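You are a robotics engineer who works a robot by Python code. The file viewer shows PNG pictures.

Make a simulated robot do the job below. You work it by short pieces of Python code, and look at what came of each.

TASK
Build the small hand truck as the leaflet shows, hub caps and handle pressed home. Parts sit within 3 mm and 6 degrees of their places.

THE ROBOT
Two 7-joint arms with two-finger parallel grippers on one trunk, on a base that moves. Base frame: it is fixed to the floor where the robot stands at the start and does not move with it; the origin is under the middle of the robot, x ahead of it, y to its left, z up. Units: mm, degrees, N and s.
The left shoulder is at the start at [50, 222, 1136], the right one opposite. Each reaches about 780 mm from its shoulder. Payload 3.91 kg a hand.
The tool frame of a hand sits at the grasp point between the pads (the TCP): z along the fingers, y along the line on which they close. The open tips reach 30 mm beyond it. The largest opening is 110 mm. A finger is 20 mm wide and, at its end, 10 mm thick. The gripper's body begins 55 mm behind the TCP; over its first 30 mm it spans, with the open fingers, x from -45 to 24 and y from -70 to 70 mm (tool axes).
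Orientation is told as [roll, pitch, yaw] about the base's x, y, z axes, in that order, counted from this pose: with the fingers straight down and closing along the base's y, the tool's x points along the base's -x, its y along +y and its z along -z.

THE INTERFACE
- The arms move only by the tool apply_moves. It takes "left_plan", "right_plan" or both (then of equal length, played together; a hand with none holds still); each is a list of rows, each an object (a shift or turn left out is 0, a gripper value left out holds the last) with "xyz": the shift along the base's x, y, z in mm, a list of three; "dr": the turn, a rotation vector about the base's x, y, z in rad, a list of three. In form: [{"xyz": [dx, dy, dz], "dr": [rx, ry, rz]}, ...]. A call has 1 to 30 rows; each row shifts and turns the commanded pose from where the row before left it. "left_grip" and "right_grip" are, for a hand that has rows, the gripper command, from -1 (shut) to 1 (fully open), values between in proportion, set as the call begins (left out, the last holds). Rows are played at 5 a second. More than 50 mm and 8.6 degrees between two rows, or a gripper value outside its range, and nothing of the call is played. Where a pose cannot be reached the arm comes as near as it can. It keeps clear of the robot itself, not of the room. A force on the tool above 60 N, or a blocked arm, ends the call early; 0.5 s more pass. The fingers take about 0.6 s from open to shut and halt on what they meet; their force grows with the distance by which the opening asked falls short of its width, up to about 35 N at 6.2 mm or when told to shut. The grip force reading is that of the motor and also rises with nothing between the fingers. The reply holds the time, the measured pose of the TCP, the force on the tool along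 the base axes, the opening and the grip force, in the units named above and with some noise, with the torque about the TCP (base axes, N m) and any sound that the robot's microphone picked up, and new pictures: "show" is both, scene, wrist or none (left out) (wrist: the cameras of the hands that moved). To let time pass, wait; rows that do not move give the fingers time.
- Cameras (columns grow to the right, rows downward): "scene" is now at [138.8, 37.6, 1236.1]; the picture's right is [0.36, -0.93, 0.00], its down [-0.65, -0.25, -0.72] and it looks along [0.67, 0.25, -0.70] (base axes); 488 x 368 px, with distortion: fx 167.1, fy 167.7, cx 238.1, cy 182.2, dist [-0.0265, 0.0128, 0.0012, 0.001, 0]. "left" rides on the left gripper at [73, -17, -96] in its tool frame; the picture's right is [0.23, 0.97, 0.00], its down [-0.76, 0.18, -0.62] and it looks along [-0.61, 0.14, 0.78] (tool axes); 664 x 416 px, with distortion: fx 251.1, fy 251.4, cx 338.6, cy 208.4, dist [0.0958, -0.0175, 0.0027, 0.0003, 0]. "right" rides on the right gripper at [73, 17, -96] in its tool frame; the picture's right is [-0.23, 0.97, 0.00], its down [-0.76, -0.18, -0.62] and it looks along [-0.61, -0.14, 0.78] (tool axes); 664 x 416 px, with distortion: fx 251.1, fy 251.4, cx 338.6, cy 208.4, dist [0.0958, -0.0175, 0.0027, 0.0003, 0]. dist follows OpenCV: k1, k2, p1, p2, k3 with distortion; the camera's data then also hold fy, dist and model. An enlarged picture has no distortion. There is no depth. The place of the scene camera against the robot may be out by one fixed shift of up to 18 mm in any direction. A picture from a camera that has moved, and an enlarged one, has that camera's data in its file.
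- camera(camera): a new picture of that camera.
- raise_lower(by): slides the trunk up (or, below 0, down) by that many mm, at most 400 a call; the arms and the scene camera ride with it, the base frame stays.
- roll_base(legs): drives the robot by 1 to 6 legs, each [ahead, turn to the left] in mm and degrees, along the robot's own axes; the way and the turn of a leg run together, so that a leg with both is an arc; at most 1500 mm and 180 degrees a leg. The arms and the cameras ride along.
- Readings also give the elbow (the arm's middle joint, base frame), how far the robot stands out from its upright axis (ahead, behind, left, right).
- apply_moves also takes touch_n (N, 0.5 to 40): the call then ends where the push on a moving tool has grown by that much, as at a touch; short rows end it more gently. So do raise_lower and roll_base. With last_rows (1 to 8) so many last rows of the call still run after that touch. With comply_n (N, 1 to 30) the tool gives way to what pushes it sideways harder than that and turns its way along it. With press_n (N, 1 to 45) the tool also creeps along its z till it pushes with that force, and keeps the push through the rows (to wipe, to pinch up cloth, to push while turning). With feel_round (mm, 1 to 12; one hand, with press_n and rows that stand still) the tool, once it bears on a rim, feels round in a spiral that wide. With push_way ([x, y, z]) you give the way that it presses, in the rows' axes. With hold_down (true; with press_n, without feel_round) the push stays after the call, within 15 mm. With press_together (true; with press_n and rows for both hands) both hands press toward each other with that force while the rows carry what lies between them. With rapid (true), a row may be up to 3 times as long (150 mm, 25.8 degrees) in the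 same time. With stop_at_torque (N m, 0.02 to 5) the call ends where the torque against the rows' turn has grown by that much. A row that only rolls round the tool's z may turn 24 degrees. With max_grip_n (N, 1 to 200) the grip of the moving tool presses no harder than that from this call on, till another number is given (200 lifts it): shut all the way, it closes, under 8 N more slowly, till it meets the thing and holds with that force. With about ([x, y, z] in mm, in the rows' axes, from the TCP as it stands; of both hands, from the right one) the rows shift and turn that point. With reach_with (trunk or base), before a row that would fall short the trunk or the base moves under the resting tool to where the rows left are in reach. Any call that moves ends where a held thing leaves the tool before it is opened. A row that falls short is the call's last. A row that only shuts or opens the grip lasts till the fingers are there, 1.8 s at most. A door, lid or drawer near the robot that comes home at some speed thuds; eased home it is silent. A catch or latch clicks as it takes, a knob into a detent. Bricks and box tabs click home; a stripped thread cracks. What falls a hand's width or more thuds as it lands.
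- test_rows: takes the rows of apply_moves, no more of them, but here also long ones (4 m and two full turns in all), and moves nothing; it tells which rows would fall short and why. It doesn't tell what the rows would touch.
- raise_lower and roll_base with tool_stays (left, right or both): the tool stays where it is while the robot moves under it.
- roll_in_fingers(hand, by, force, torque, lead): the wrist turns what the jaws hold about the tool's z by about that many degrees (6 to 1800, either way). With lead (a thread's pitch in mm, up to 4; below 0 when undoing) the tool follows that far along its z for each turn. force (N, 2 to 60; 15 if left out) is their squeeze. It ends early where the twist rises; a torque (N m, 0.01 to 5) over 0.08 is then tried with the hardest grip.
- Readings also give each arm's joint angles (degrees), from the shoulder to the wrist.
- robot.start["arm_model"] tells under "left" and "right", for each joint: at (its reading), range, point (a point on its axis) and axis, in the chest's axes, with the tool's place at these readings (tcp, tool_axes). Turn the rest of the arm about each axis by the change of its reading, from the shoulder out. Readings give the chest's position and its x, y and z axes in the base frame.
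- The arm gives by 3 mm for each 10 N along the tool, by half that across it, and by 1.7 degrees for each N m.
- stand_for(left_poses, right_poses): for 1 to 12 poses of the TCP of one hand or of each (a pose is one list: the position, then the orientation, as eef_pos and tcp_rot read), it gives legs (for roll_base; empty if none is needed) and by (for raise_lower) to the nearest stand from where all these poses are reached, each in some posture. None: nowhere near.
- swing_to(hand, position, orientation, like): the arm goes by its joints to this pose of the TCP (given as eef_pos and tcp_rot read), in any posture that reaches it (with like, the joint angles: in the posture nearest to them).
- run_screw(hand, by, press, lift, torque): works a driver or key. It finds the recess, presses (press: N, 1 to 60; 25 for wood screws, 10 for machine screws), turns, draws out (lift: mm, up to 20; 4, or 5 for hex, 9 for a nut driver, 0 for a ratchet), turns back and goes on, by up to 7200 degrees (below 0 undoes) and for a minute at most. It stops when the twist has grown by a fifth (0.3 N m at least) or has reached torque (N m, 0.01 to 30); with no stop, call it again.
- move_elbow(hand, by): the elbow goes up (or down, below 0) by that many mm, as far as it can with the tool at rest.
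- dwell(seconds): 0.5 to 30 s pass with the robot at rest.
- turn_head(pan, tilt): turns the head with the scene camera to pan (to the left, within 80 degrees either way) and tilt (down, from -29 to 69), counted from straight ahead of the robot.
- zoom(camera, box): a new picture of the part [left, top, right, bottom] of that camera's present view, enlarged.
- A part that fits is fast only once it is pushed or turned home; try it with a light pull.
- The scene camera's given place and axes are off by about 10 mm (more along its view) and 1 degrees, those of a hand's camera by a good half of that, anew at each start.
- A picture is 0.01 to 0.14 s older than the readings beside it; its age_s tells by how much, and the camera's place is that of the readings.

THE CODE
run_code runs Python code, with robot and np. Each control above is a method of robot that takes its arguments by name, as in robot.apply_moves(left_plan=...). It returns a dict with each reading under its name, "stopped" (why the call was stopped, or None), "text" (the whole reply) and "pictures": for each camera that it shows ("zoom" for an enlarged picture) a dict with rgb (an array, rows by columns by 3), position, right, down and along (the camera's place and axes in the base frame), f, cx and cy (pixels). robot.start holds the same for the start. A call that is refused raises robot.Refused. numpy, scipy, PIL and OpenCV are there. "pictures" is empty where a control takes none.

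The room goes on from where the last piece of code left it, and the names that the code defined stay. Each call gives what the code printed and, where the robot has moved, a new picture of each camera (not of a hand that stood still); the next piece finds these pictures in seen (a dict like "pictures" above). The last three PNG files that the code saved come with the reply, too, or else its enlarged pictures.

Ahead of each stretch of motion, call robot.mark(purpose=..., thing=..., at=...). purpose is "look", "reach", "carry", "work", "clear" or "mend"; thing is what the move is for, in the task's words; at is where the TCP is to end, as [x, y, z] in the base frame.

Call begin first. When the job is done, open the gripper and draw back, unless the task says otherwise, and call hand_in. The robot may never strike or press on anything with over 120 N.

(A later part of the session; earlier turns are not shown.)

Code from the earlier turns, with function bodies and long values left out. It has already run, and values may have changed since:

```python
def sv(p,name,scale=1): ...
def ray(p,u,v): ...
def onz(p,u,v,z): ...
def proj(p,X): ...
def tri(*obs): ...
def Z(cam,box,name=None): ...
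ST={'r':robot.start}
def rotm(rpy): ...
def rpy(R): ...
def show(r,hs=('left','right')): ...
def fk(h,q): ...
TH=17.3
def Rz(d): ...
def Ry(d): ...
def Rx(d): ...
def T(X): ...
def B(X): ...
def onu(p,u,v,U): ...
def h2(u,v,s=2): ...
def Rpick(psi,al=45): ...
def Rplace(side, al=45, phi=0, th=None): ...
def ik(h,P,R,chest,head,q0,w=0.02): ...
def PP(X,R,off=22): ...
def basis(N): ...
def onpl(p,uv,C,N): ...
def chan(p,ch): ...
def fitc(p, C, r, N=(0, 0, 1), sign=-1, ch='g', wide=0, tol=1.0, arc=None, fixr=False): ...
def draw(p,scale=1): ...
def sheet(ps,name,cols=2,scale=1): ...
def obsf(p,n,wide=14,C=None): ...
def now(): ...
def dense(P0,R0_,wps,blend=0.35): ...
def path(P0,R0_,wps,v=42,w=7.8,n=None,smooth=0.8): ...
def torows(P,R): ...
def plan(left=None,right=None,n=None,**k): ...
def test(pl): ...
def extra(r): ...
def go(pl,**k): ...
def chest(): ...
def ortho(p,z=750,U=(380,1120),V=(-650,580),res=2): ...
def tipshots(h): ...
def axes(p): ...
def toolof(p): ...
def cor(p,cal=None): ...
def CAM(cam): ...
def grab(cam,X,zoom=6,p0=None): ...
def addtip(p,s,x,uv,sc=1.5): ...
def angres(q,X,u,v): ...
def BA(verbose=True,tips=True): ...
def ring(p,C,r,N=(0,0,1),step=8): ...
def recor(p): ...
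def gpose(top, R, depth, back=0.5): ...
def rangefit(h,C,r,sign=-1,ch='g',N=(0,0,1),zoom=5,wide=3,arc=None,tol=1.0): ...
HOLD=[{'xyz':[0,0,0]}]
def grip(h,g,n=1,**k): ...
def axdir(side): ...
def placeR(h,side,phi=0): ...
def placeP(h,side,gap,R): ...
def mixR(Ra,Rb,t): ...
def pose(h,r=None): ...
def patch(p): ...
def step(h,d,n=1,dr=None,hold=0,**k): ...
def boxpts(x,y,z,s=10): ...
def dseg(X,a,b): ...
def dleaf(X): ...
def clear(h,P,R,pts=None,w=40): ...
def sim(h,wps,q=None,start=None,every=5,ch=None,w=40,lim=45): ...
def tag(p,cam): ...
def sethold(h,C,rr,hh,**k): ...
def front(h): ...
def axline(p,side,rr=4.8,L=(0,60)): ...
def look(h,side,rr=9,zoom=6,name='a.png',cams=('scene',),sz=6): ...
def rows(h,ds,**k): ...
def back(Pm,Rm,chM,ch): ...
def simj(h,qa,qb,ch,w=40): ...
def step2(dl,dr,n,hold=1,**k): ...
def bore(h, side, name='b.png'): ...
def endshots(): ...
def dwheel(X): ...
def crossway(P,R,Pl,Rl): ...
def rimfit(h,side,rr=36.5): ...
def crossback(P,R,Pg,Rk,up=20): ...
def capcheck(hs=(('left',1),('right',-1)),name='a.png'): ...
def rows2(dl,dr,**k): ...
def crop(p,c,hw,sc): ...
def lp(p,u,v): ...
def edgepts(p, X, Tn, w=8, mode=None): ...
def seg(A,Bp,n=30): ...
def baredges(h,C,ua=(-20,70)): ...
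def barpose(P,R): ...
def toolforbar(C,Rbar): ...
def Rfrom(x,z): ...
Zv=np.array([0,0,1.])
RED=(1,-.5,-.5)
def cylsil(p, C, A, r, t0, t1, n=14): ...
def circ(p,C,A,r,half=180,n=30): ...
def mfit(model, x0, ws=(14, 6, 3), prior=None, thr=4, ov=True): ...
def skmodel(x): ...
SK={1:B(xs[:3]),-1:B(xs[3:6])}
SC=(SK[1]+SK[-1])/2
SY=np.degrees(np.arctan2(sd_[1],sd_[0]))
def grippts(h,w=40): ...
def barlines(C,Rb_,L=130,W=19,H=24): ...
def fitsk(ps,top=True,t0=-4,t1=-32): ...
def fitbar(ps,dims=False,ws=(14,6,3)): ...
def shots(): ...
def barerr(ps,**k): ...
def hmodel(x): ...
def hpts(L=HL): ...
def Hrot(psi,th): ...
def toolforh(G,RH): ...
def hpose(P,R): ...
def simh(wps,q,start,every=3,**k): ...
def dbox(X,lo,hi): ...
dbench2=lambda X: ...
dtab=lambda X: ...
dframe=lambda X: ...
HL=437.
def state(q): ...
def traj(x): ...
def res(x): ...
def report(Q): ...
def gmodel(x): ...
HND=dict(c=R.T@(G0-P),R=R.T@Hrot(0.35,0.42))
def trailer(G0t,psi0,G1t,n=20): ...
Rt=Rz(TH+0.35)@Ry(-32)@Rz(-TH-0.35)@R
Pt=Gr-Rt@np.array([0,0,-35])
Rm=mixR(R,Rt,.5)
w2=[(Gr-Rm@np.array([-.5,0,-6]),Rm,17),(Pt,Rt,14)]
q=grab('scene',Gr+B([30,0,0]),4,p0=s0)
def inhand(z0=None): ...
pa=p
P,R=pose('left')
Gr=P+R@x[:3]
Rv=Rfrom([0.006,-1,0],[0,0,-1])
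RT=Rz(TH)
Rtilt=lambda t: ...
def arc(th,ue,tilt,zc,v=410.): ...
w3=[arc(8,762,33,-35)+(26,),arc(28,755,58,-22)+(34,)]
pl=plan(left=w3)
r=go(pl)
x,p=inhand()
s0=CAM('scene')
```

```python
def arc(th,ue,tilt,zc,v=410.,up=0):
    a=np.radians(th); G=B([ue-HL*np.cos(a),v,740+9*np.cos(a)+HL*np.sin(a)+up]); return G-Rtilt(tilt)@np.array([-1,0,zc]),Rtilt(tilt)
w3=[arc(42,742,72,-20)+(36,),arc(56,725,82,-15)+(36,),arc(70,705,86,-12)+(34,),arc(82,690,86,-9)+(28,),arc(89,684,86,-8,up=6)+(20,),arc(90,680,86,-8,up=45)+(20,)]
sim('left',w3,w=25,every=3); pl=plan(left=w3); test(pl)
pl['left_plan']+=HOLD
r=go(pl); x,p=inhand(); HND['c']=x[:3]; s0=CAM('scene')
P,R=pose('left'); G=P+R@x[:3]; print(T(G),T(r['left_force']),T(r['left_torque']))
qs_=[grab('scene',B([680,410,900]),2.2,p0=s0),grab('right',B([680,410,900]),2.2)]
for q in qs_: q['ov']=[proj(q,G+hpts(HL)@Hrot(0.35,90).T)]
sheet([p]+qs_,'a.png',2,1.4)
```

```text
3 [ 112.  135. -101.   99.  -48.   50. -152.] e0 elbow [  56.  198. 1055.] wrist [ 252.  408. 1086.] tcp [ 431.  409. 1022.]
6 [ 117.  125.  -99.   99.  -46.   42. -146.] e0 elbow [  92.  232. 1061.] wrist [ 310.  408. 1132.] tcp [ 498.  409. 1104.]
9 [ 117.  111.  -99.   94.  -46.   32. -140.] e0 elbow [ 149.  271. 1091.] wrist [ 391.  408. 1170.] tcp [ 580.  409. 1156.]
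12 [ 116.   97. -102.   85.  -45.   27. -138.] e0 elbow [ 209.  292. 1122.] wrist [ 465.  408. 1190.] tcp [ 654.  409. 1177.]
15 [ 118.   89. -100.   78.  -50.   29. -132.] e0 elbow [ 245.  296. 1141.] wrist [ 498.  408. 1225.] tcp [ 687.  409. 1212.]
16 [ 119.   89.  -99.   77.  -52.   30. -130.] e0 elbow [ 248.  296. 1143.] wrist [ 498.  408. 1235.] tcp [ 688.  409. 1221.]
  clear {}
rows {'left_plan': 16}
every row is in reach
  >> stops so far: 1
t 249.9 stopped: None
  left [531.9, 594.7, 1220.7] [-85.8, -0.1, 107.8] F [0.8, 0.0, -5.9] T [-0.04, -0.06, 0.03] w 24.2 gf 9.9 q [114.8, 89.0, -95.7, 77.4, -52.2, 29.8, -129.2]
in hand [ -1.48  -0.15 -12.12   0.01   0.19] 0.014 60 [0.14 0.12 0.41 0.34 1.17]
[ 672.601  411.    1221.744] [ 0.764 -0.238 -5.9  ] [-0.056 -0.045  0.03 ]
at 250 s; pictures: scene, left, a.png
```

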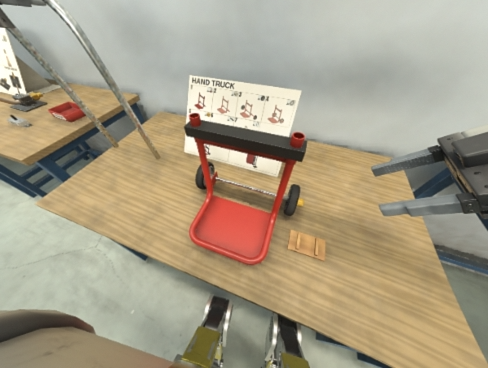

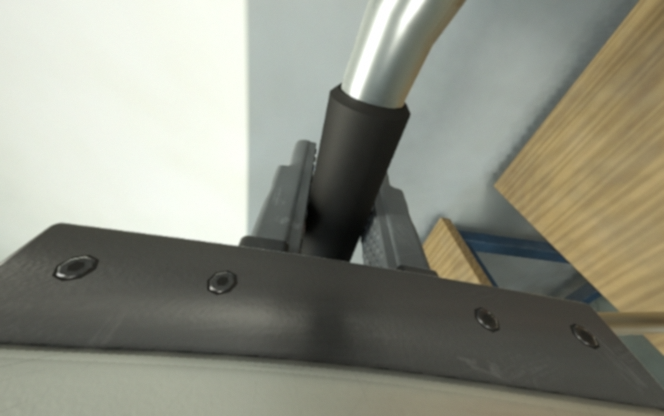

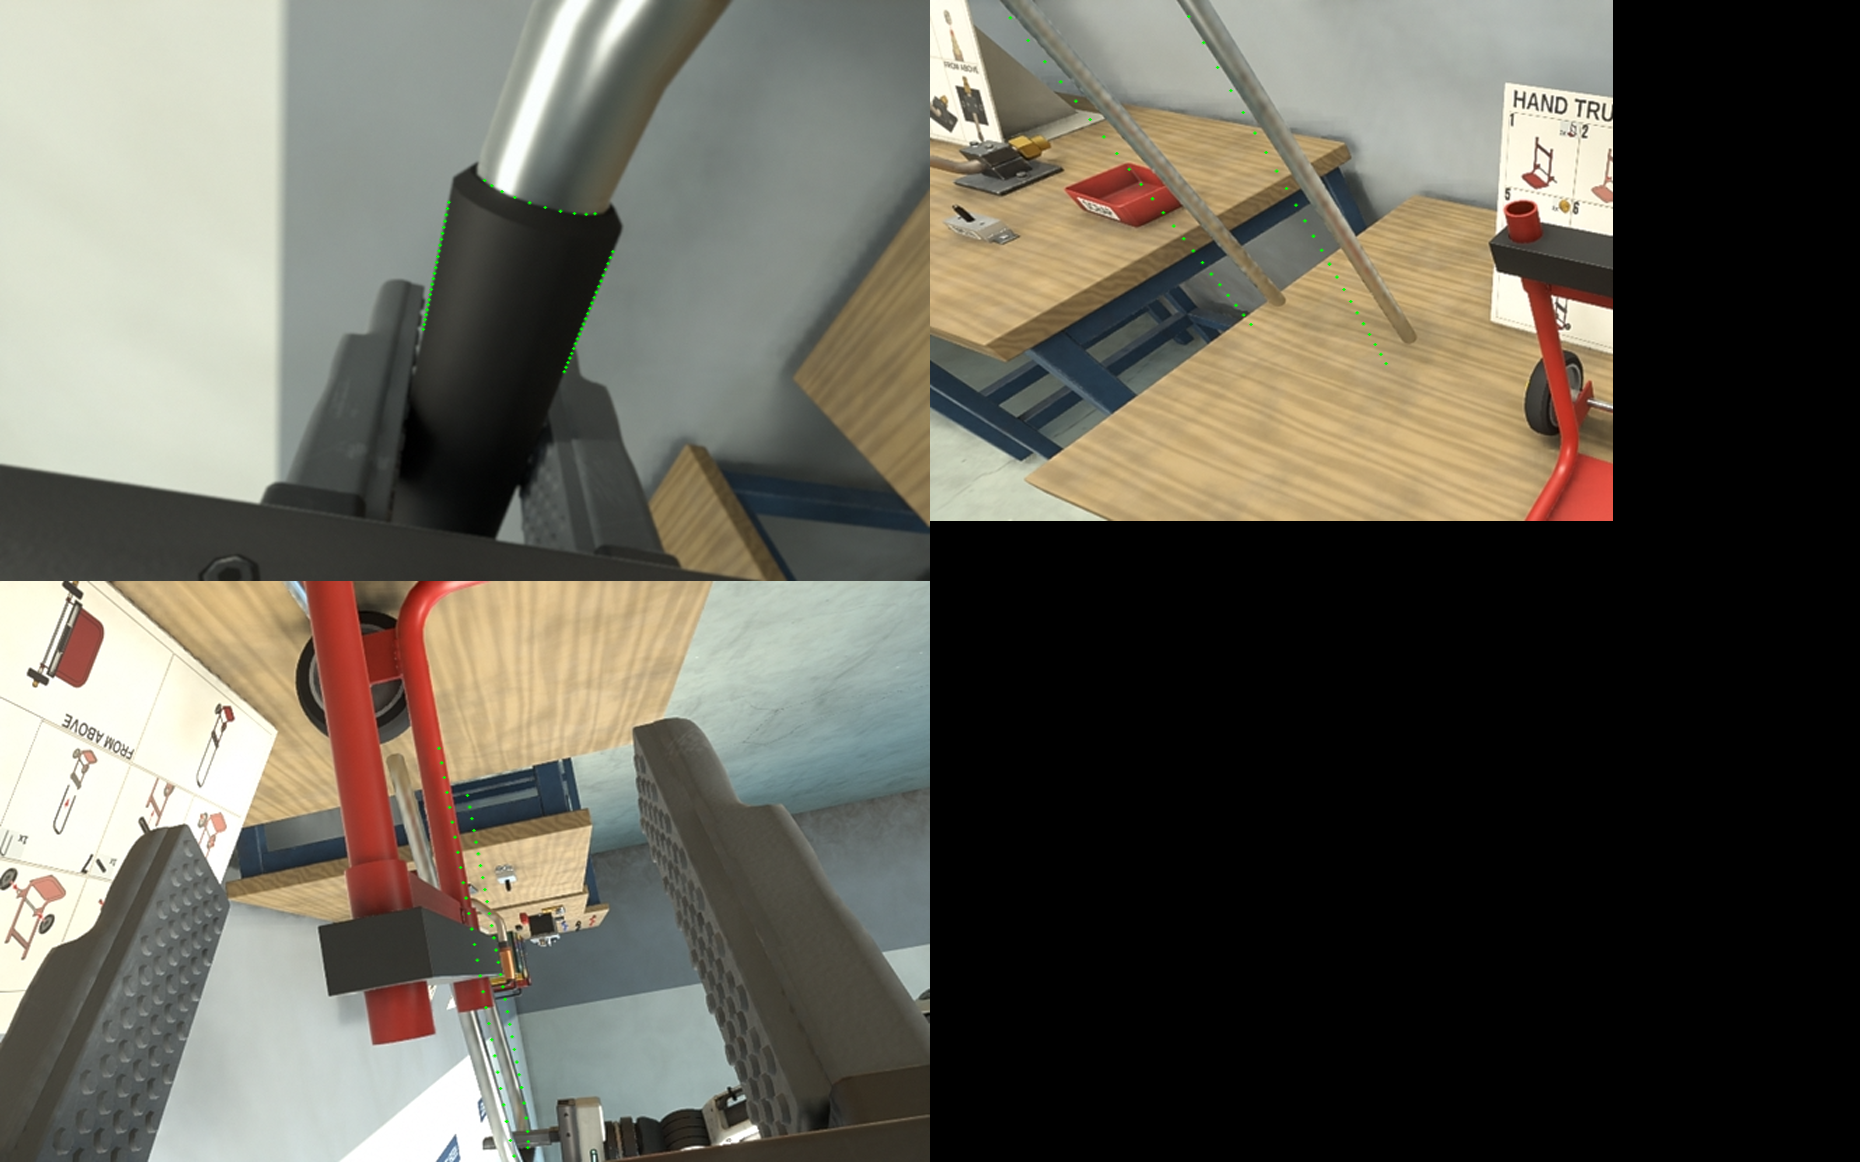

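```python
r=grip('left',-1,n=2,max_grip_n=200)
x,p=inhand(-12); HND['c']=x[:3]; P,R=pose('left'); G=P+R@x[:3]
s0=CAM('scene'); RH=Hrot(0.5,83.7)
qs_=[grab('scene',G+RH@[HL-30,0,0],6,p0=s0),grab('right',G+RH@[HL-30,-110,0],6)]
for q in qs_: q['ov']=[proj(q,G+hpts(HL)@RH.T)]
sheet(qs_,'a.png',2,1.5)
```

```text
>> stops so far: 1
t 250.8 stopped: None
  left [533.5, 595.2, 1218.5] [-85.7, 0.1, 107.8] F [-0.8, -0.5, -5.4] T [-0.01, 0.03, 0.02] w 24.3 gf 34.4 q [114.8, 88.9, -95.6, 77.3, -52.4, 29.9, -128.9]
in hand [ -1.44  -0.18 -12.08   0.2    0.29] 0.014 60 [0.14 0.13 0.43 0.37 1.22]
at 251 s; pictures: scene, a.png
```

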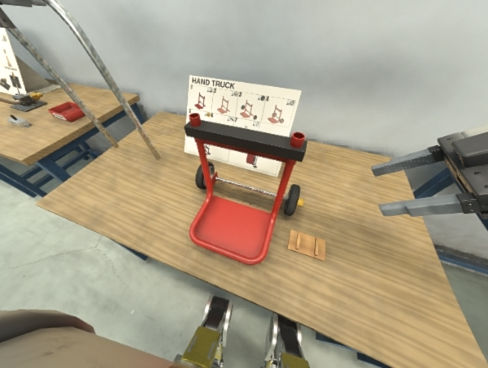

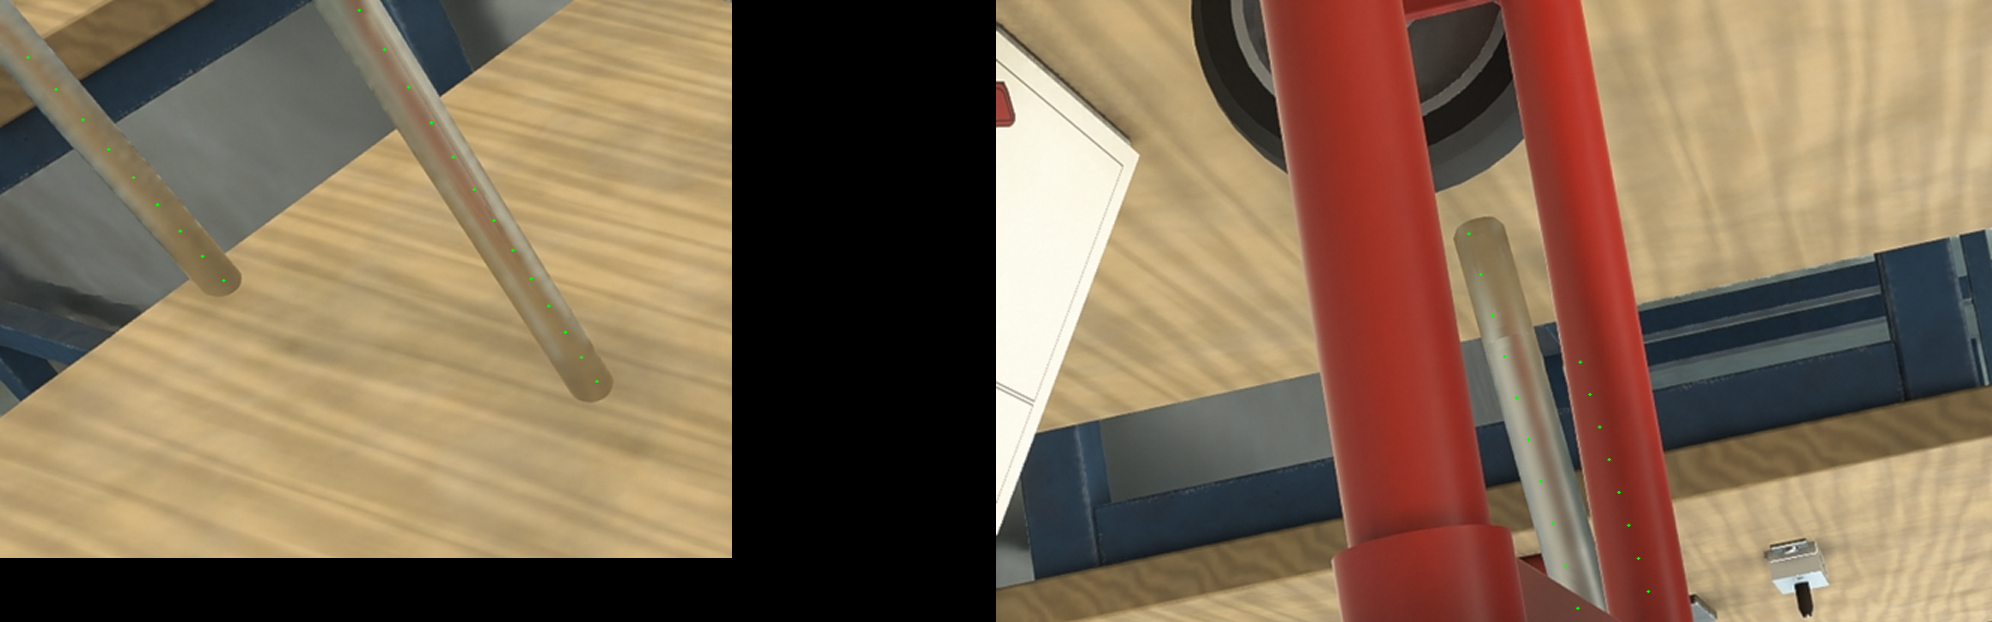

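```python
E,er=tri((qs_[0],591/1.5,381/1.5),(qs_[1],482/1.5,229/1.5)); print(T(E),er)
Y=-(R@np.array([1,x[3]/100,x[4]/100])); Y/=np.linalg.norm(Y); A=E+Y*110-G; print('len',np.linalg.norm(A),'A',T(A),'Y',T(Y),A@Y)
A=A-Y*(A@Y); A/=np.linalg.norm(A); RH=np.stack([A,Y,np.cross(A,Y)],1); HND['R']=R.T@RH
RHf=Rz(SY+90)@Ry(90); Pf,Rf=toolforh(SC+[0,0,HL+18],RHf); print(T(Pf),rpy(Rf))
w4=[(B([672,340,1420]),mixR(R,Rf,.6),40),(B([664,215,1535]),Rf,40),(Pf+B([0,50,28]),Rf,36),(Pf+B([0,8,12]),Rf,20),(Pf,Rf,10)]
q2=simh(w4,ST['r']['left_joint angles'],(P,R),every=2); pl=plan(left=w4); test(pl)
```

```text
[720.541 302.423 785.146] [1.3, 1.3]
len 436.7016804667183 A [  44.965    1.452 -434.378] Y [-0.011  1.     0.001] 0.715598841756866
[ 662.286  -76.486 1497.756] [-79.788   0.145 107.331]
2 [ 121.   86.  -92.   78.  -67.   38. -114.] e0 dq9 elb [ 257.  296. 1154.] ends [707. 502. 838.] [709. 282. 838.] {'table': 89}
4 [ 130.   79.  -88.   75.  -77.   50. -103.] e0 dq6 elb [ 282.  292. 1183.] ends [692. 476. 913.] [693. 256. 913.] {}
6 [138.  70. -87.  68. -82.  60. -97.] e0 dq5 elb [ 308.  279. 1226.] ends [677. 445. 985.] [678. 225. 985.] {}
8 [144.  61. -87.  66. -86.  66. -89.] e0 dq5 elb [ 324.  259. 1266.] ends [ 664.  388. 1041.] [ 665.  168. 1040.] {}
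10 [149.  51. -87.  61. -87.  71. -83.] e0 dq5 elb [ 337.  229. 1308.] ends [ 653.  328. 1090.] [ 654.  108. 1090.] {'frame': 70}
12 [151.  48. -88.  70. -91.  71. -71.] e0 dq7 elb [ 339.  217. 1322.] ends [ 651.  258. 1095.] [ 652.   38. 1095.] {'frame': 34}
14 [152.  43. -89.  76. -94.  72. -59.] e0 dq6 elb [ 345.  200. 1339.] ends [ 651.  186. 1092.] [ 651.  -34. 1092.] {'frame': 63}
16 [154.  36. -90.  79. -96.  73. -48.] e0 dq5 elb [ 354.  171. 1360.] ends [ 650.  114. 1089.] [ 651. -106. 1089.] {'frame': 70}
18 [154.  31. -90.  81. -97.  74. -41.] e0 dq3 elb [ 361.  148. 1373.] ends [ 650.   63. 1080.] [ 651. -157. 1080.] {'frame': 26}
20 [154.  29. -91.  85. -99.  74. -35.] e0 dq2 elb [ 364.  140. 1377.] ends [ 650.   38. 1064.] [ 651. -182. 1064.] {'frame': 3}
21 [154.  29. -91.  86. -99.  74. -34.] e0 dq1 elb [ 365.  140. 1376.] ends [ 650.   35. 1060.] [ 651. -185. 1060.] {'frame': -1}
rows {'left_plan': 21}
every row is in reach
at 251 s; pictures: scene
```

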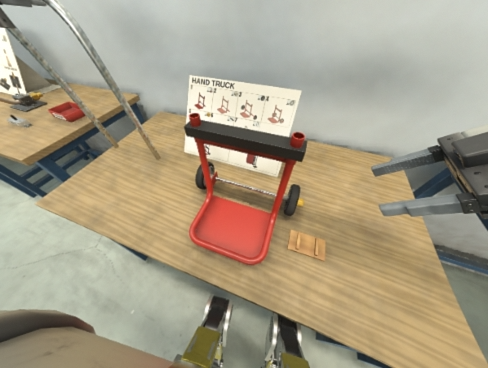

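```python
robot.mark(purpose='carry',thing='handle',at=[float(x) for x in Pf-[0,0,60]])
pl['left_plan']+=HOLD
r=go(pl)
def shots():
    s0=CAM('scene'); ps=[grab('scene',SK[1]+[0,0,25],6,p0=s0),grab('scene',SK[-1]+[0,0,25],6,p0=s0),grab('right',SK[-1]+B([-8,0,12]),4.5)]
    ps[2]['position']=ps[2]['position']+[0,0,0.7]; return ps
ps=shots(); G,RH=hpose(*pose('left'))
for q in ps:
    for s in SK: ring(q,SK[s],11.7,step=15); ring(q,G+RH@[HL,110*s,0],9,step=15)
sheet(ps,'a.png',2,1.5)
```

```text
>> stops so far: 1
t 255.5 stopped: None
  left [652.5, 124.4, 1500.0] [-79.7, -0.3, 107.3] F [-0.9, 0.4, -5.1] T [0.0, -0.05, -0.01] w 24.3 gf 34.3 q [153.5, 28.9, -90.1, 84.9, -99.4, 74.8, -35.4]
at 255 s; pictures: scene, left, a.png
```

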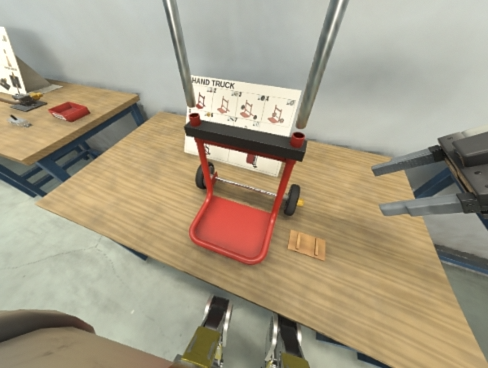

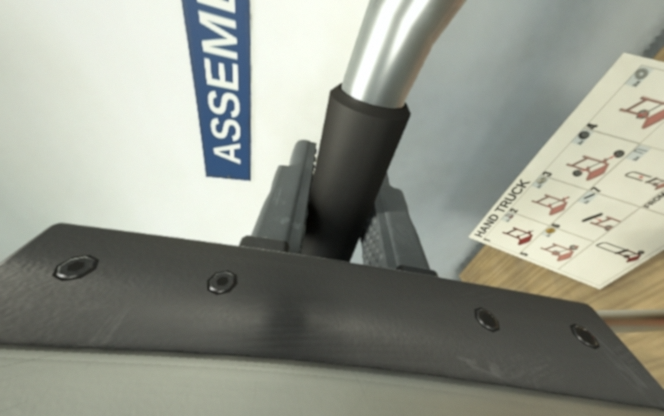

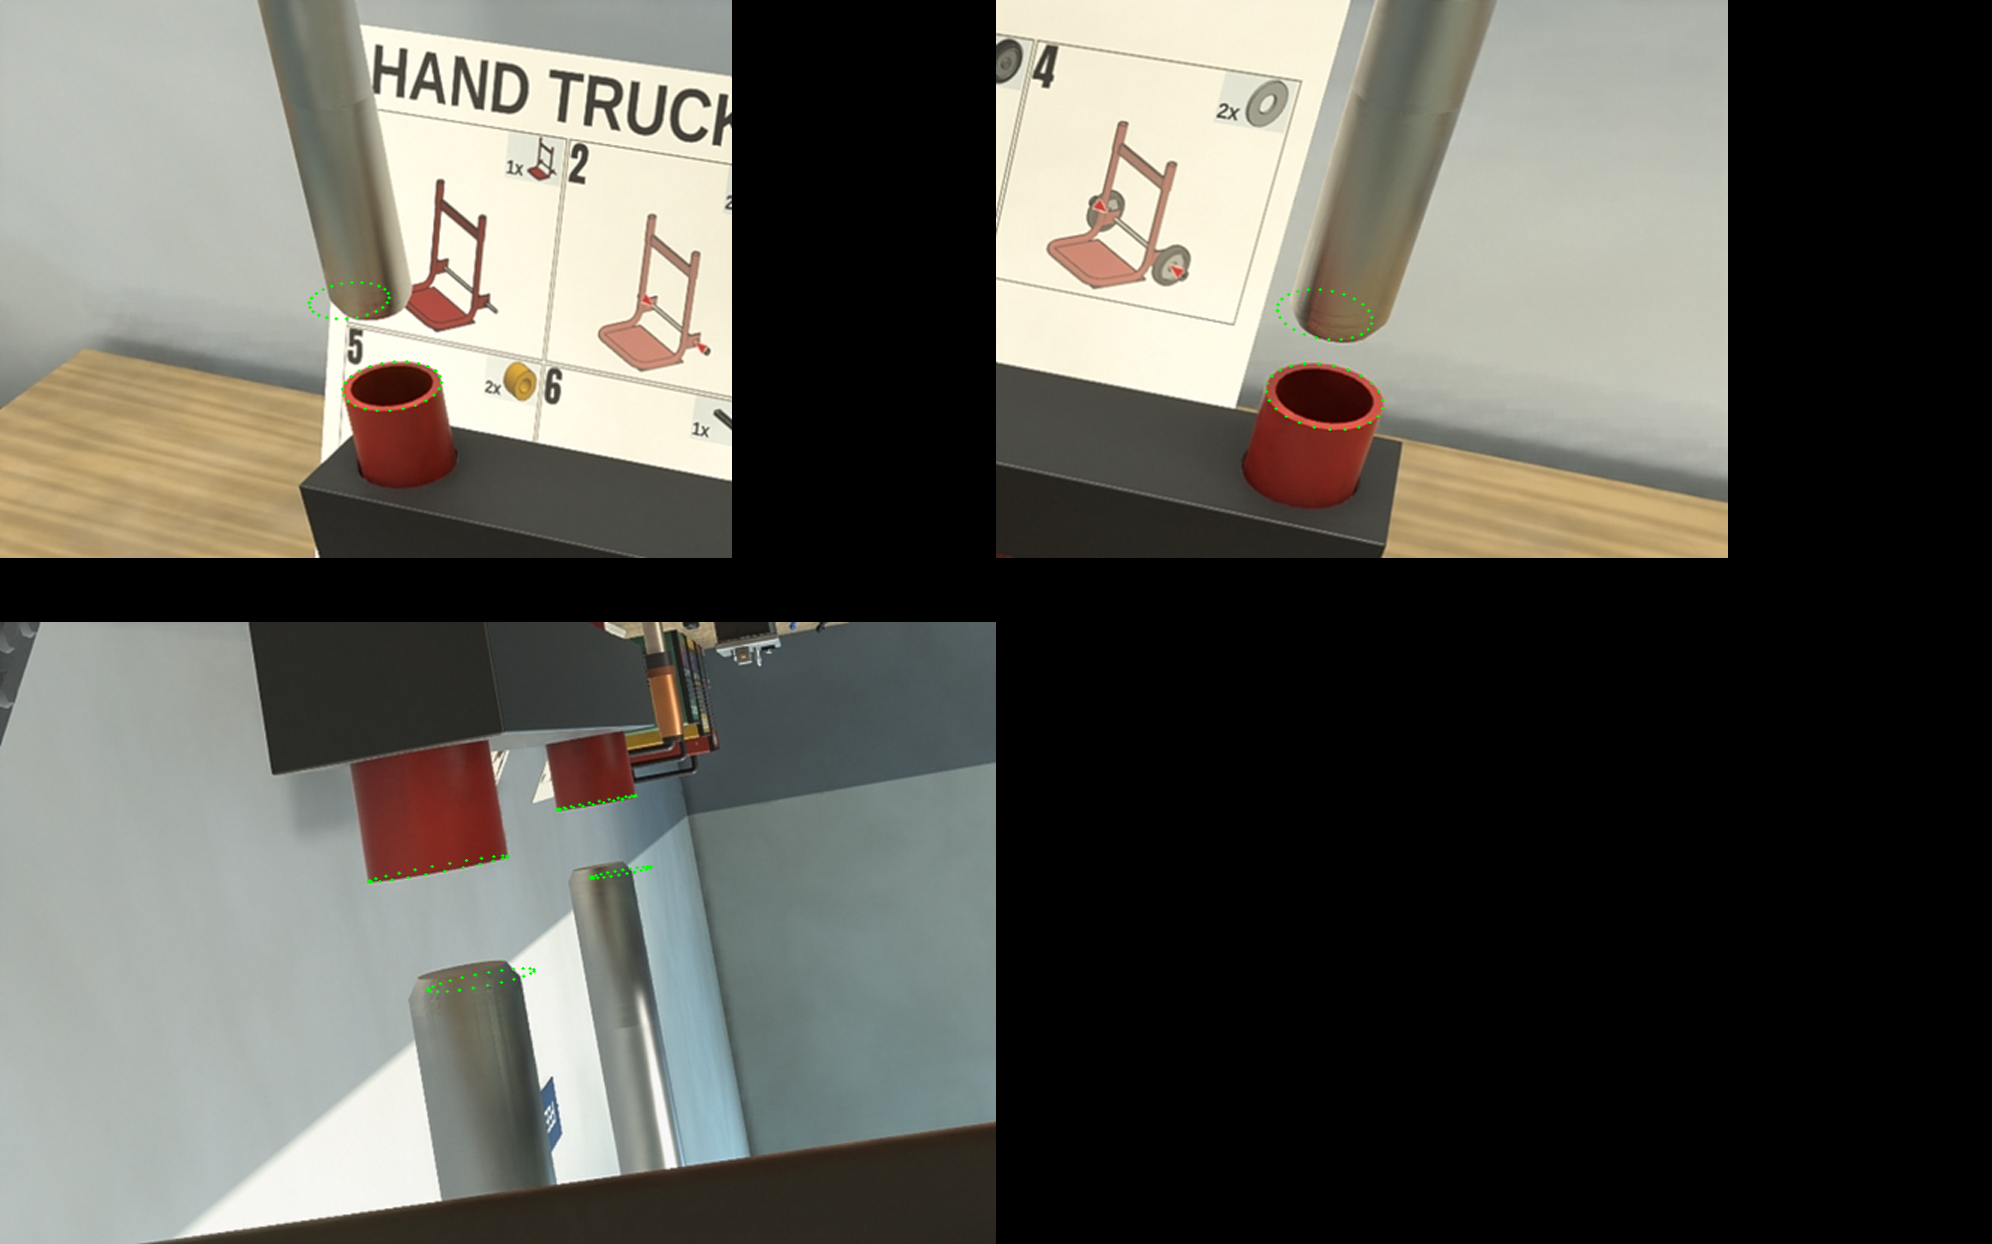

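```python
def fitsk2(ps,rim=True):
    def m(x):
        out=[]
        for C,q in ((B(x[0:3]),ps[0]),(B(x[3:6]),ps[1])):
            out+=[(q,*cylsil(q,C,Zv,11.68,-2,-16),RED),(ps[2],*cylsil(ps[2],C,Zv,11.68,-2,-17),RED),(ps[2],*circ(ps[2],C,Zv,11.68,60,12),RED)]
        return out
    x,e,n,sd=mfit(m,np.r_[T(SK[1]),T(SK[-1])],prior=np.ones(6)*.1); print('sockets',x.round(2),e,n); return {1:B(x[:3]),-1:B(x[3:])}
OFF=np.array([3.5,-2.5,-1.5,2.5,-2.5,-1.5])
def legerr(ps,tip=True,t0=5,name='a.png',sc=1.3):
    global OFF
    for q in ps: q['ov']=[]
    S=fitsk2(ps); G,RH=hpose(*pose('left')); E0={s:G+RH@[HL,110*s,0] for s in (1,-1)}
    def m(x):
        E={1:E0[1]+B(x[:3]),-1:E0[-1]+B(x[3:6])}; A=G-(E[1]+E[-1])/2; A/=np.linalg.norm(A); o=[]
        for s,q in ((1,ps[0]),(-1,ps[1])):
            o+=[(q,*cylsil(q,E[s],A,x[6],t0,t0+36,20),None),(ps[2],*cylsil(ps[2],E[s],A,x[6],t0,t0+28,20),None)]
            if tip:
                X,Tn=circ(ps[2],E[s],A,7.4,50,10); o+=[(ps[2],2*E[s]-X,Tn,None)]
        return o
    x,e_,n,sd=mfit(m,np.r_[OFF,9.3],ws=(16,8,3),prior=np.r_[.02,.02,.1 if tip else 5,.02,.02,.1 if tip else 5,2],thr=2); print('legs',x.round(2),e_,n); OFF=x[:6]
    E={1:E0[1]+B(x[:3]),-1:E0[-1]+B(x[3:6])}; e={s:T(E[s]-S[s]) for s in S}
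    print('end-socket: left',e[1].round(2),'right',e[-1].round(2),'grip over ends',T(G-(E[1]+E[-1])/2).round(1)); sheet(ps,name,2,sc); return e
e=legerr(ps)
```

```text
sockets [ 649.96   35.1  1045.26  650.75 -185.17 1045.07] 0.032 139
legs [ 6.09 -2.02 -2.91  2.54 -2.56 -2.4   9.41] 0.186 183
end-socket: left [ 3.3   2.44 18.04] right [-0.5   2.17 17.04] grip over ends [ -3.6  -1.1 439.6]
at 255 s; pictures: a.png
```

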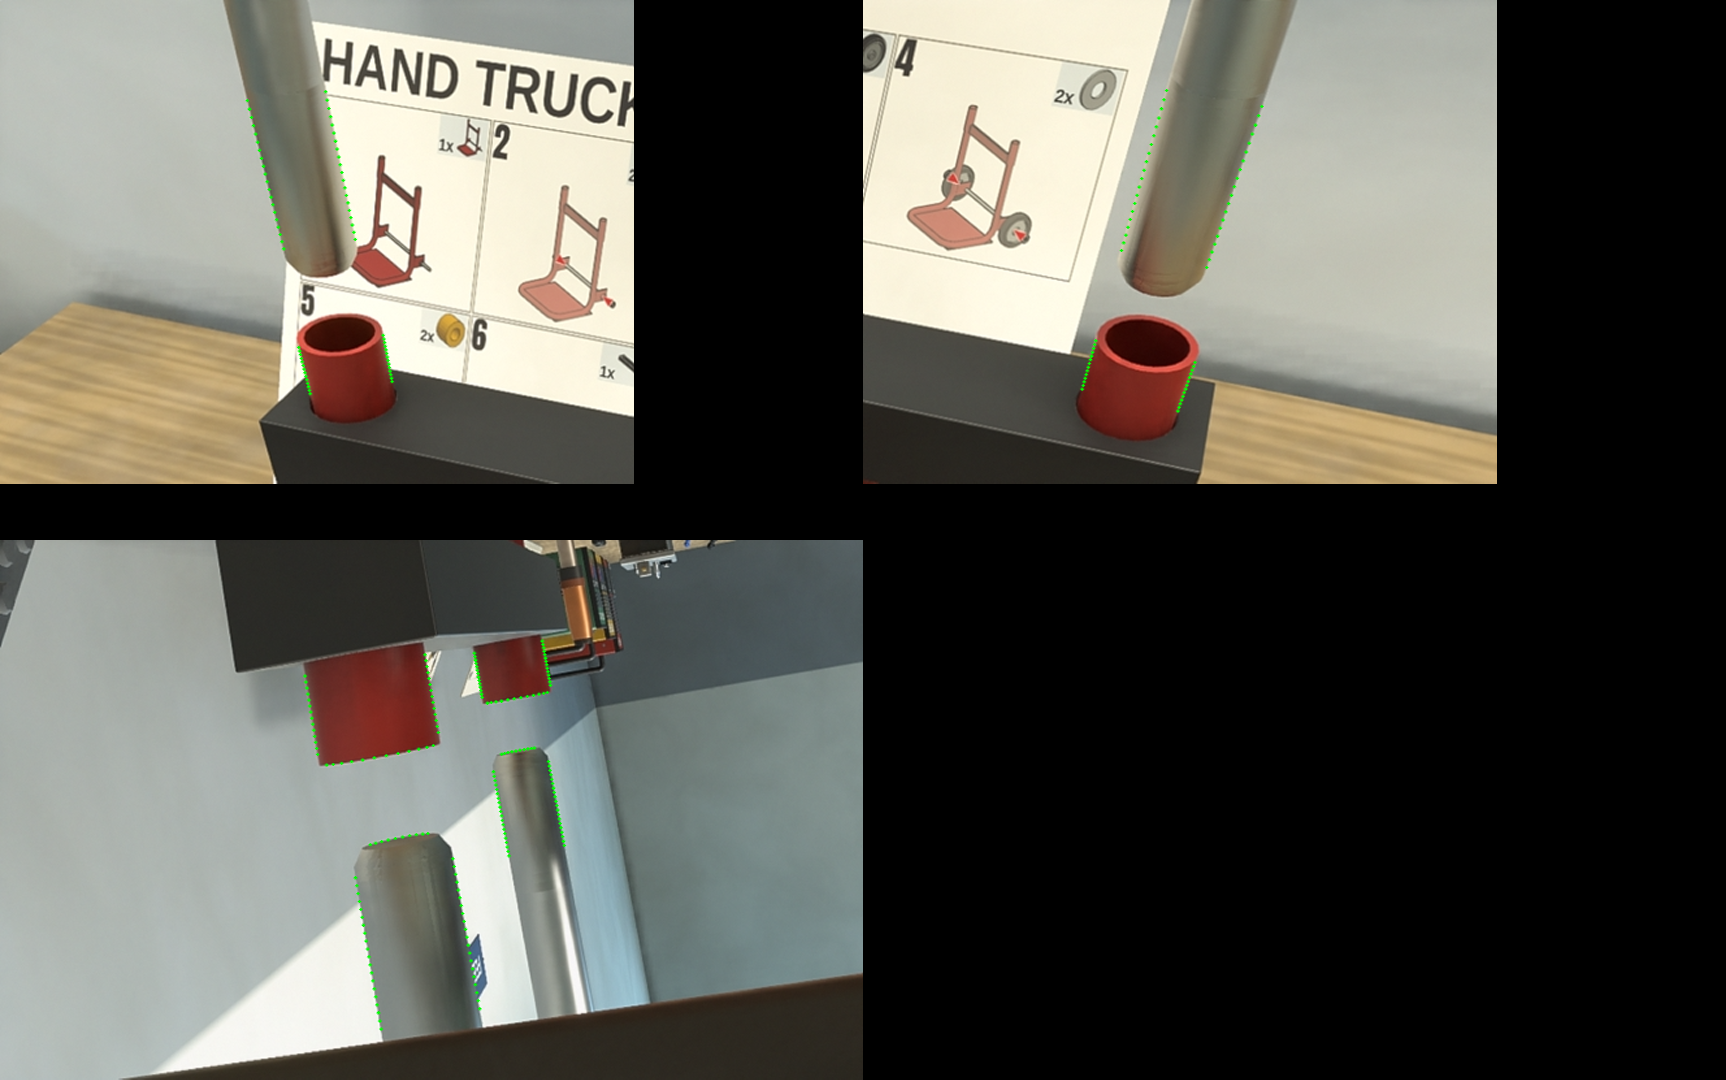

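```python
def hcorr(e,lean,dz,n=3,g=1.0,hold=2,**k):
    m=(e[1]+e[-1])/2; yaw=(e[1][0]-e[-1][0])/220*g
    w=np.array([lean[1]/440,-lean[0]/440,yaw])       # lean: wanted shift of the ends under the grip
    P,R=pose('left'); G,_=hpose(P,R)
    d=np.array([-m[0]*g-lean[0],-m[1]*g-lean[1],dz])+np.cross(w,T(P-G))
    return step('left',d,n,dr=B(w),hold=hold,**k)
r=hcorr(e,(-3.6,-1.5),-13.3,n=4)
ps=shots(); e=legerr(ps)
```

```text
>> stops so far: 1
t 256.7 stopped: None
  left [657.1, 125.0, 1486.1] [-79.5, 0.0, 108.5] F [0.6, 0.1, -5.6] T [0.0, -0.09, 0.02] w 24.3 gf 34.0 q [152.9, 29.4, -90.9, 87.8, -100.8, 75.1, -32.3]
  moved [  4.6  -0.8 -13.9] F [ 0.6 -0.1 -5.6]
sockets [ 649.99   35.06 1045.3   650.71 -185.27 1045.09] 0.017 139
legs [ 4.12 -2.23 -5.92 -0.15 -2.65 -5.21  9.43] 0.117 174
end-socket: left [ 2.   -1.13  0.53] right [ 2.17 -1.15  0.9 ] grip over ends [  0.2   1.4 442.6]
at 257 s; pictures: scene, left, a.png
```

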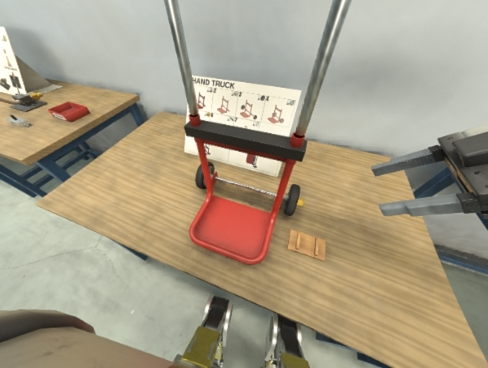

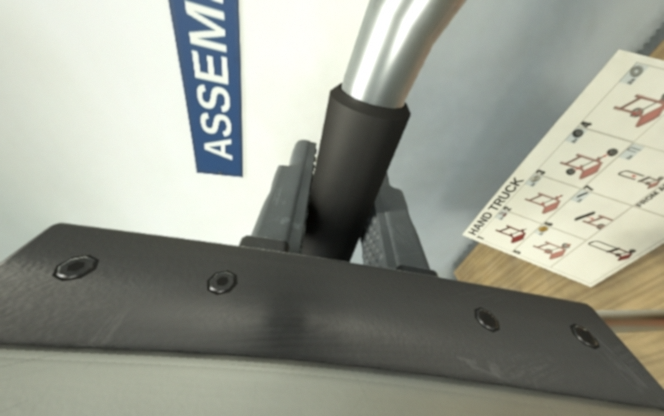

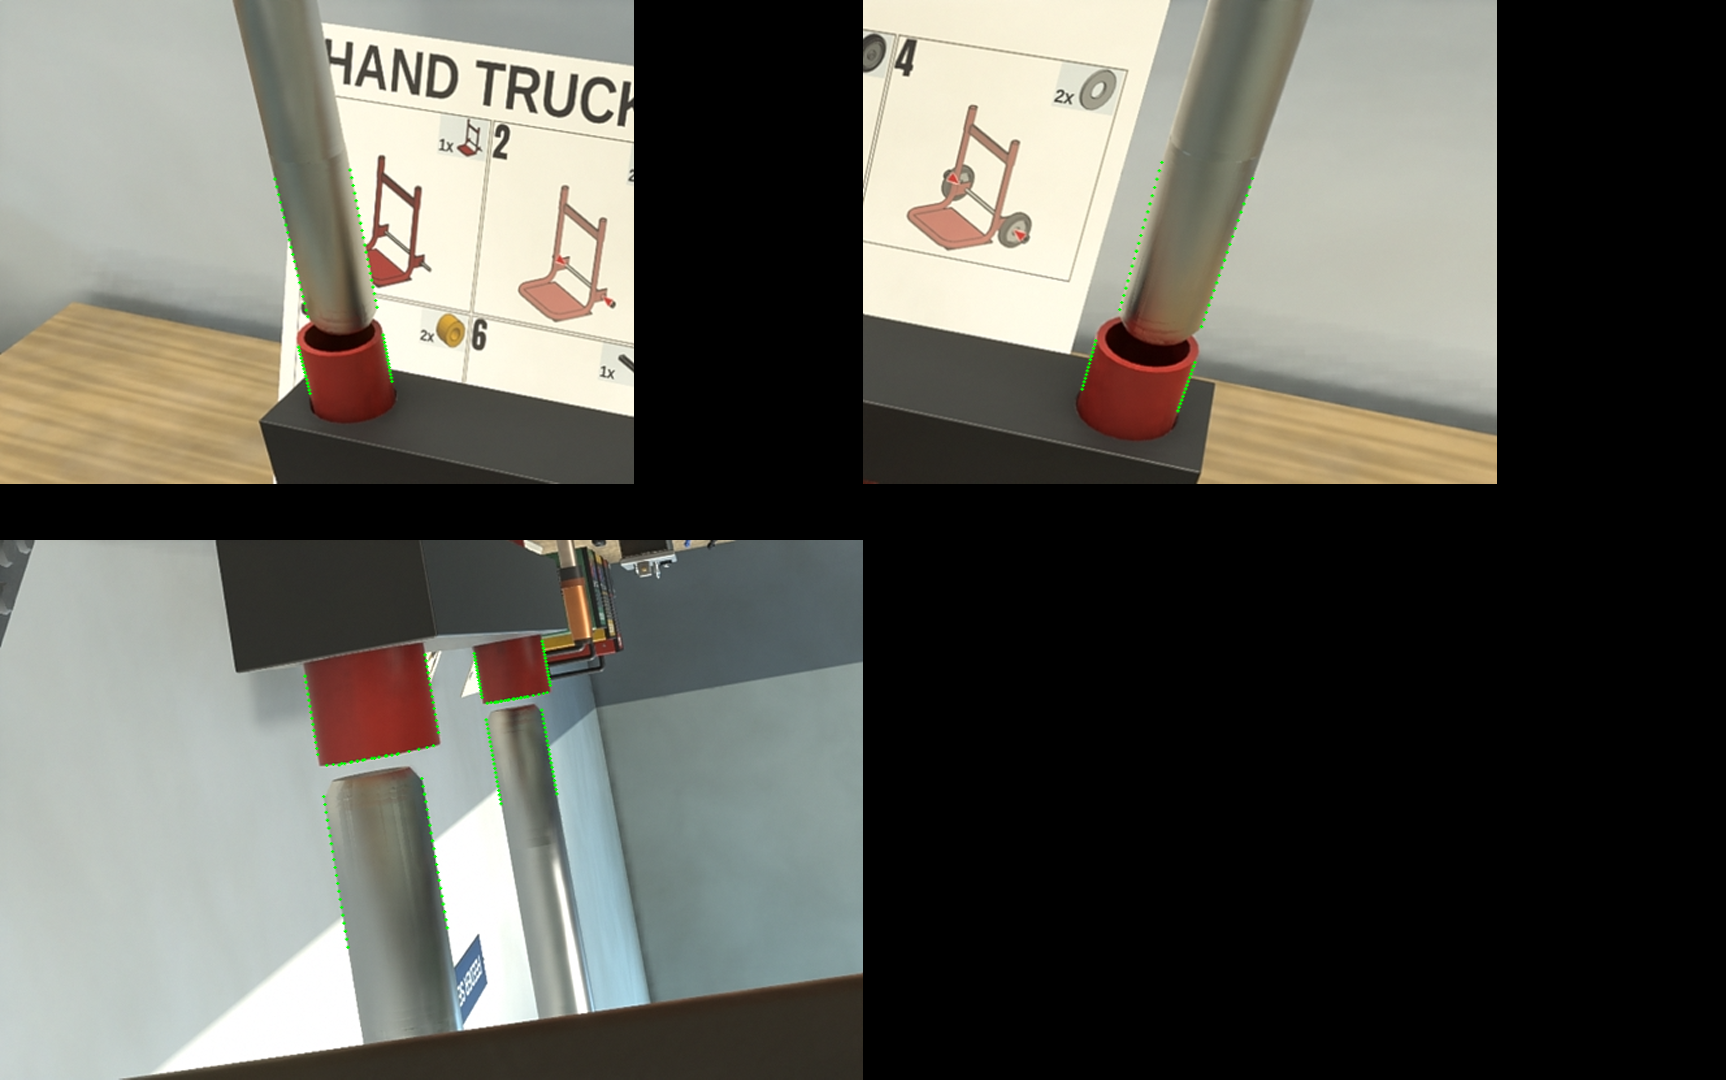

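```python
OFF[[2,5]]=-2.7
e=legerr(shots(),tip=False)
r=hcorr(e,(0,0.5),-2.0,n=2,g=0.8)
ps=shots(); e=legerr(ps,tip=False)
```

```text
sockets [ 649.97   35.04 1045.29  650.71 -185.26 1045.09] 0.009 140
legs [ 4.13 -2.24 -2.7  -0.15 -2.66 -2.7   9.44] 0.127 160
end-socket: left [ 2.03 -1.11  3.77] right [ 2.17 -1.17  3.41] grip over ends [  0.2   1.4 439.7]
  >> stops so far: 1
t 257.8 stopped: None
  left [655.3, 125.3, 1482.7] [-79.5, 0.0, 108.5] F [0.3, 0.1, -5.3] T [0.04, -0.04, -0.03] w 24.3 gf 34.7 q [152.9, 29.8, -90.8, 88.6, -100.9, 75.2, -31.9]
  moved [-1.6  0.8 -3.4] F [ 0.3  0.  -5.3]
sockets [ 650.01   35.12 1045.12  650.72 -185.2  1044.99] 0.037 138
legs [ 4.48 -2.6  -2.7   0.14 -3.09 -2.7   9.43] 0.142 164
end-socket: left [ 0.7  -0.74  0.55] right [ 0.82 -0.85  0.12] grip over ends [ -0.1   1.8 439.7]
at 258 s; pictures: scene, a.png
```

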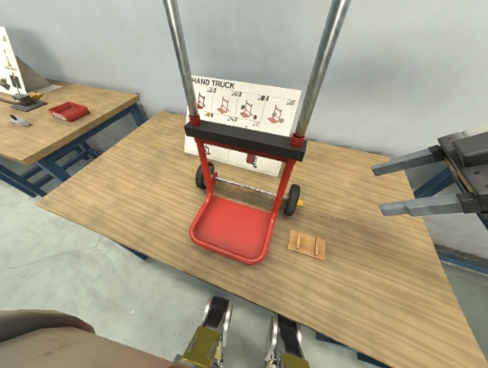

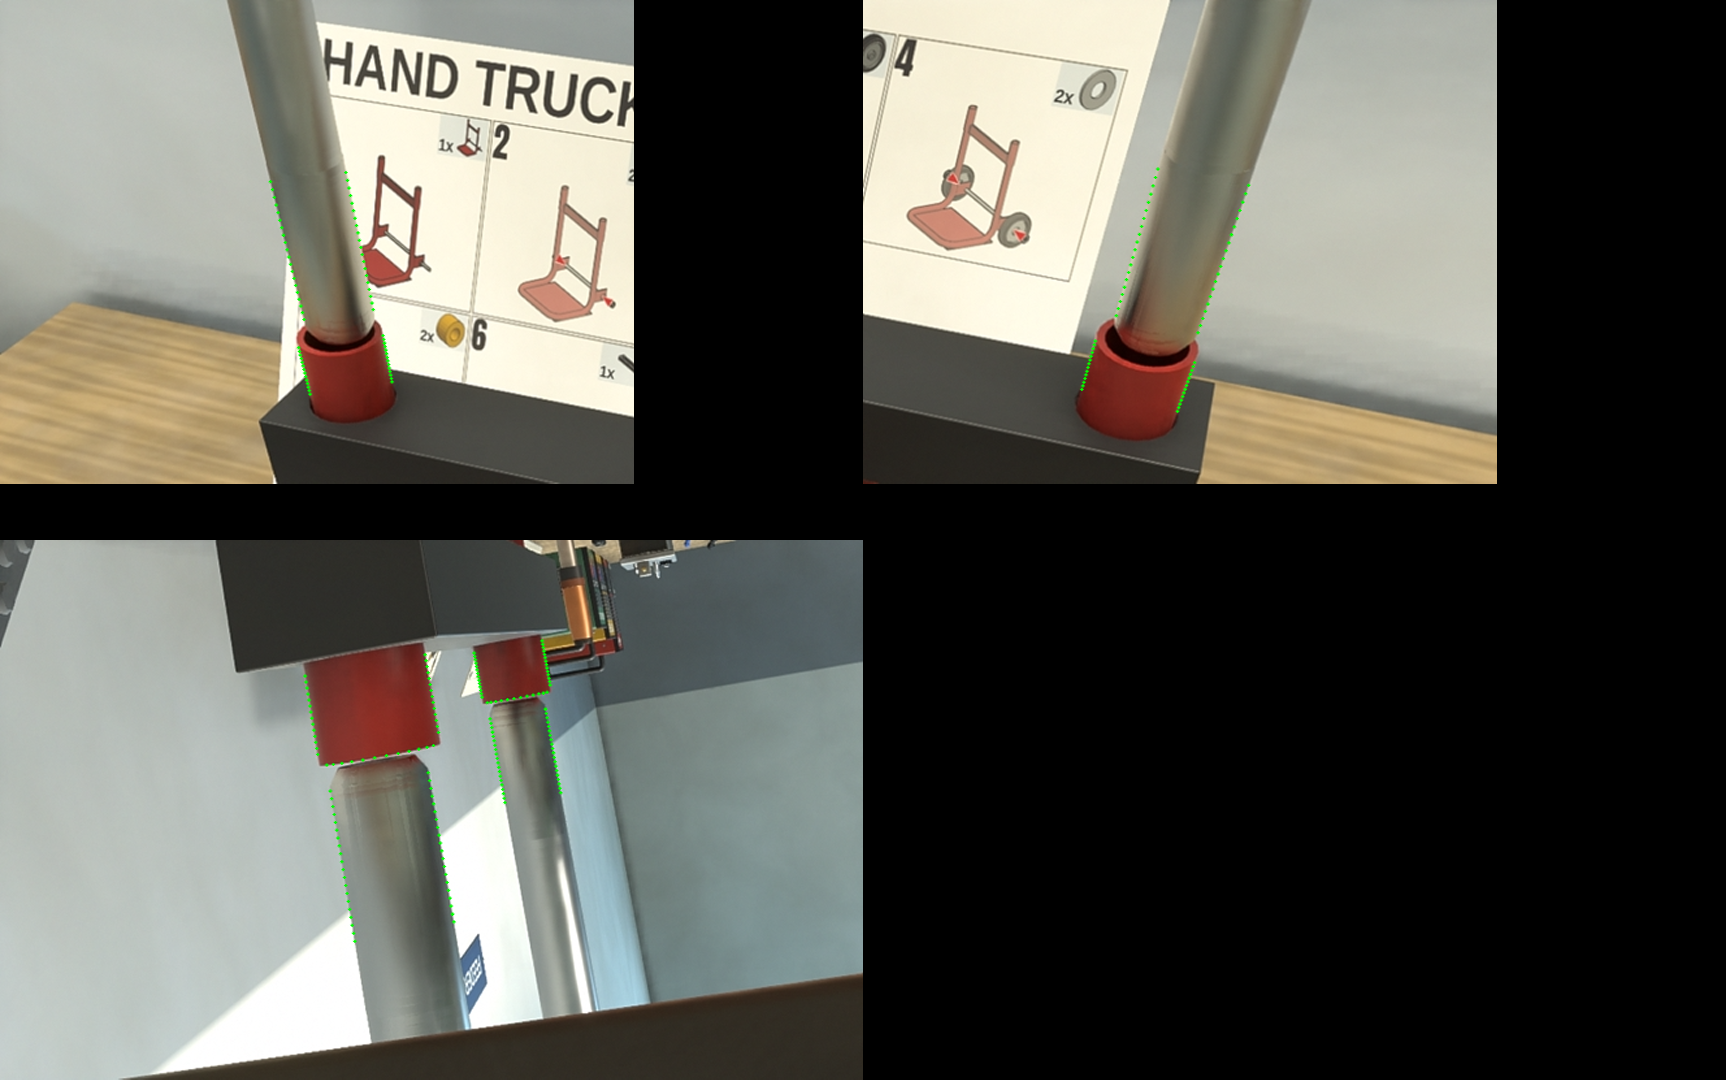

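```python
Z0=pose('left')[0][2]-0.7
robot.mark(purpose='work',thing='handle',at=[float(x) for x in pose('left')[0]-[0,0,42]])
r=rows('left',[[-0.4,0.4,-1],[-0.2,0.1,-1.3],[0,0,-1.5],[0,0,-2],[0,0,-2.5]]+[[0,-0.1,-3.5]]*7+[[0,0,-2]]*5,touch_n=11)
print('depth',Z0-pose('left')[0][2],T(r['left_torque']))
ps=shots(); S=fitsk2(ps); sheet(ps,'a.png',2,1.3)
```

```text
>> stops so far: 1
t 261.7 stopped: None
  left [652.7, 124.8, 1443.6] [-79.8, 0.0, 108.5] F [0.3, 0.6, 2.5] T [0.07, 0.0, -0.04] w 24.3 gf 34.8 q [152.1, 33.5, -92.9, 98.8, -103.9, 74.0, -24.8]
  moved [ -2.6   0.3 -39.1] F [0.5 0.5 2.5]
depth 38.40000000000009 [ 0.067 -0.021 -0.04 ]
sockets [ 649.98   35.04 1045.28  650.72 -185.19 1045.08] 0.046 139
at 262 s; pictures: scene, left, a.png
```

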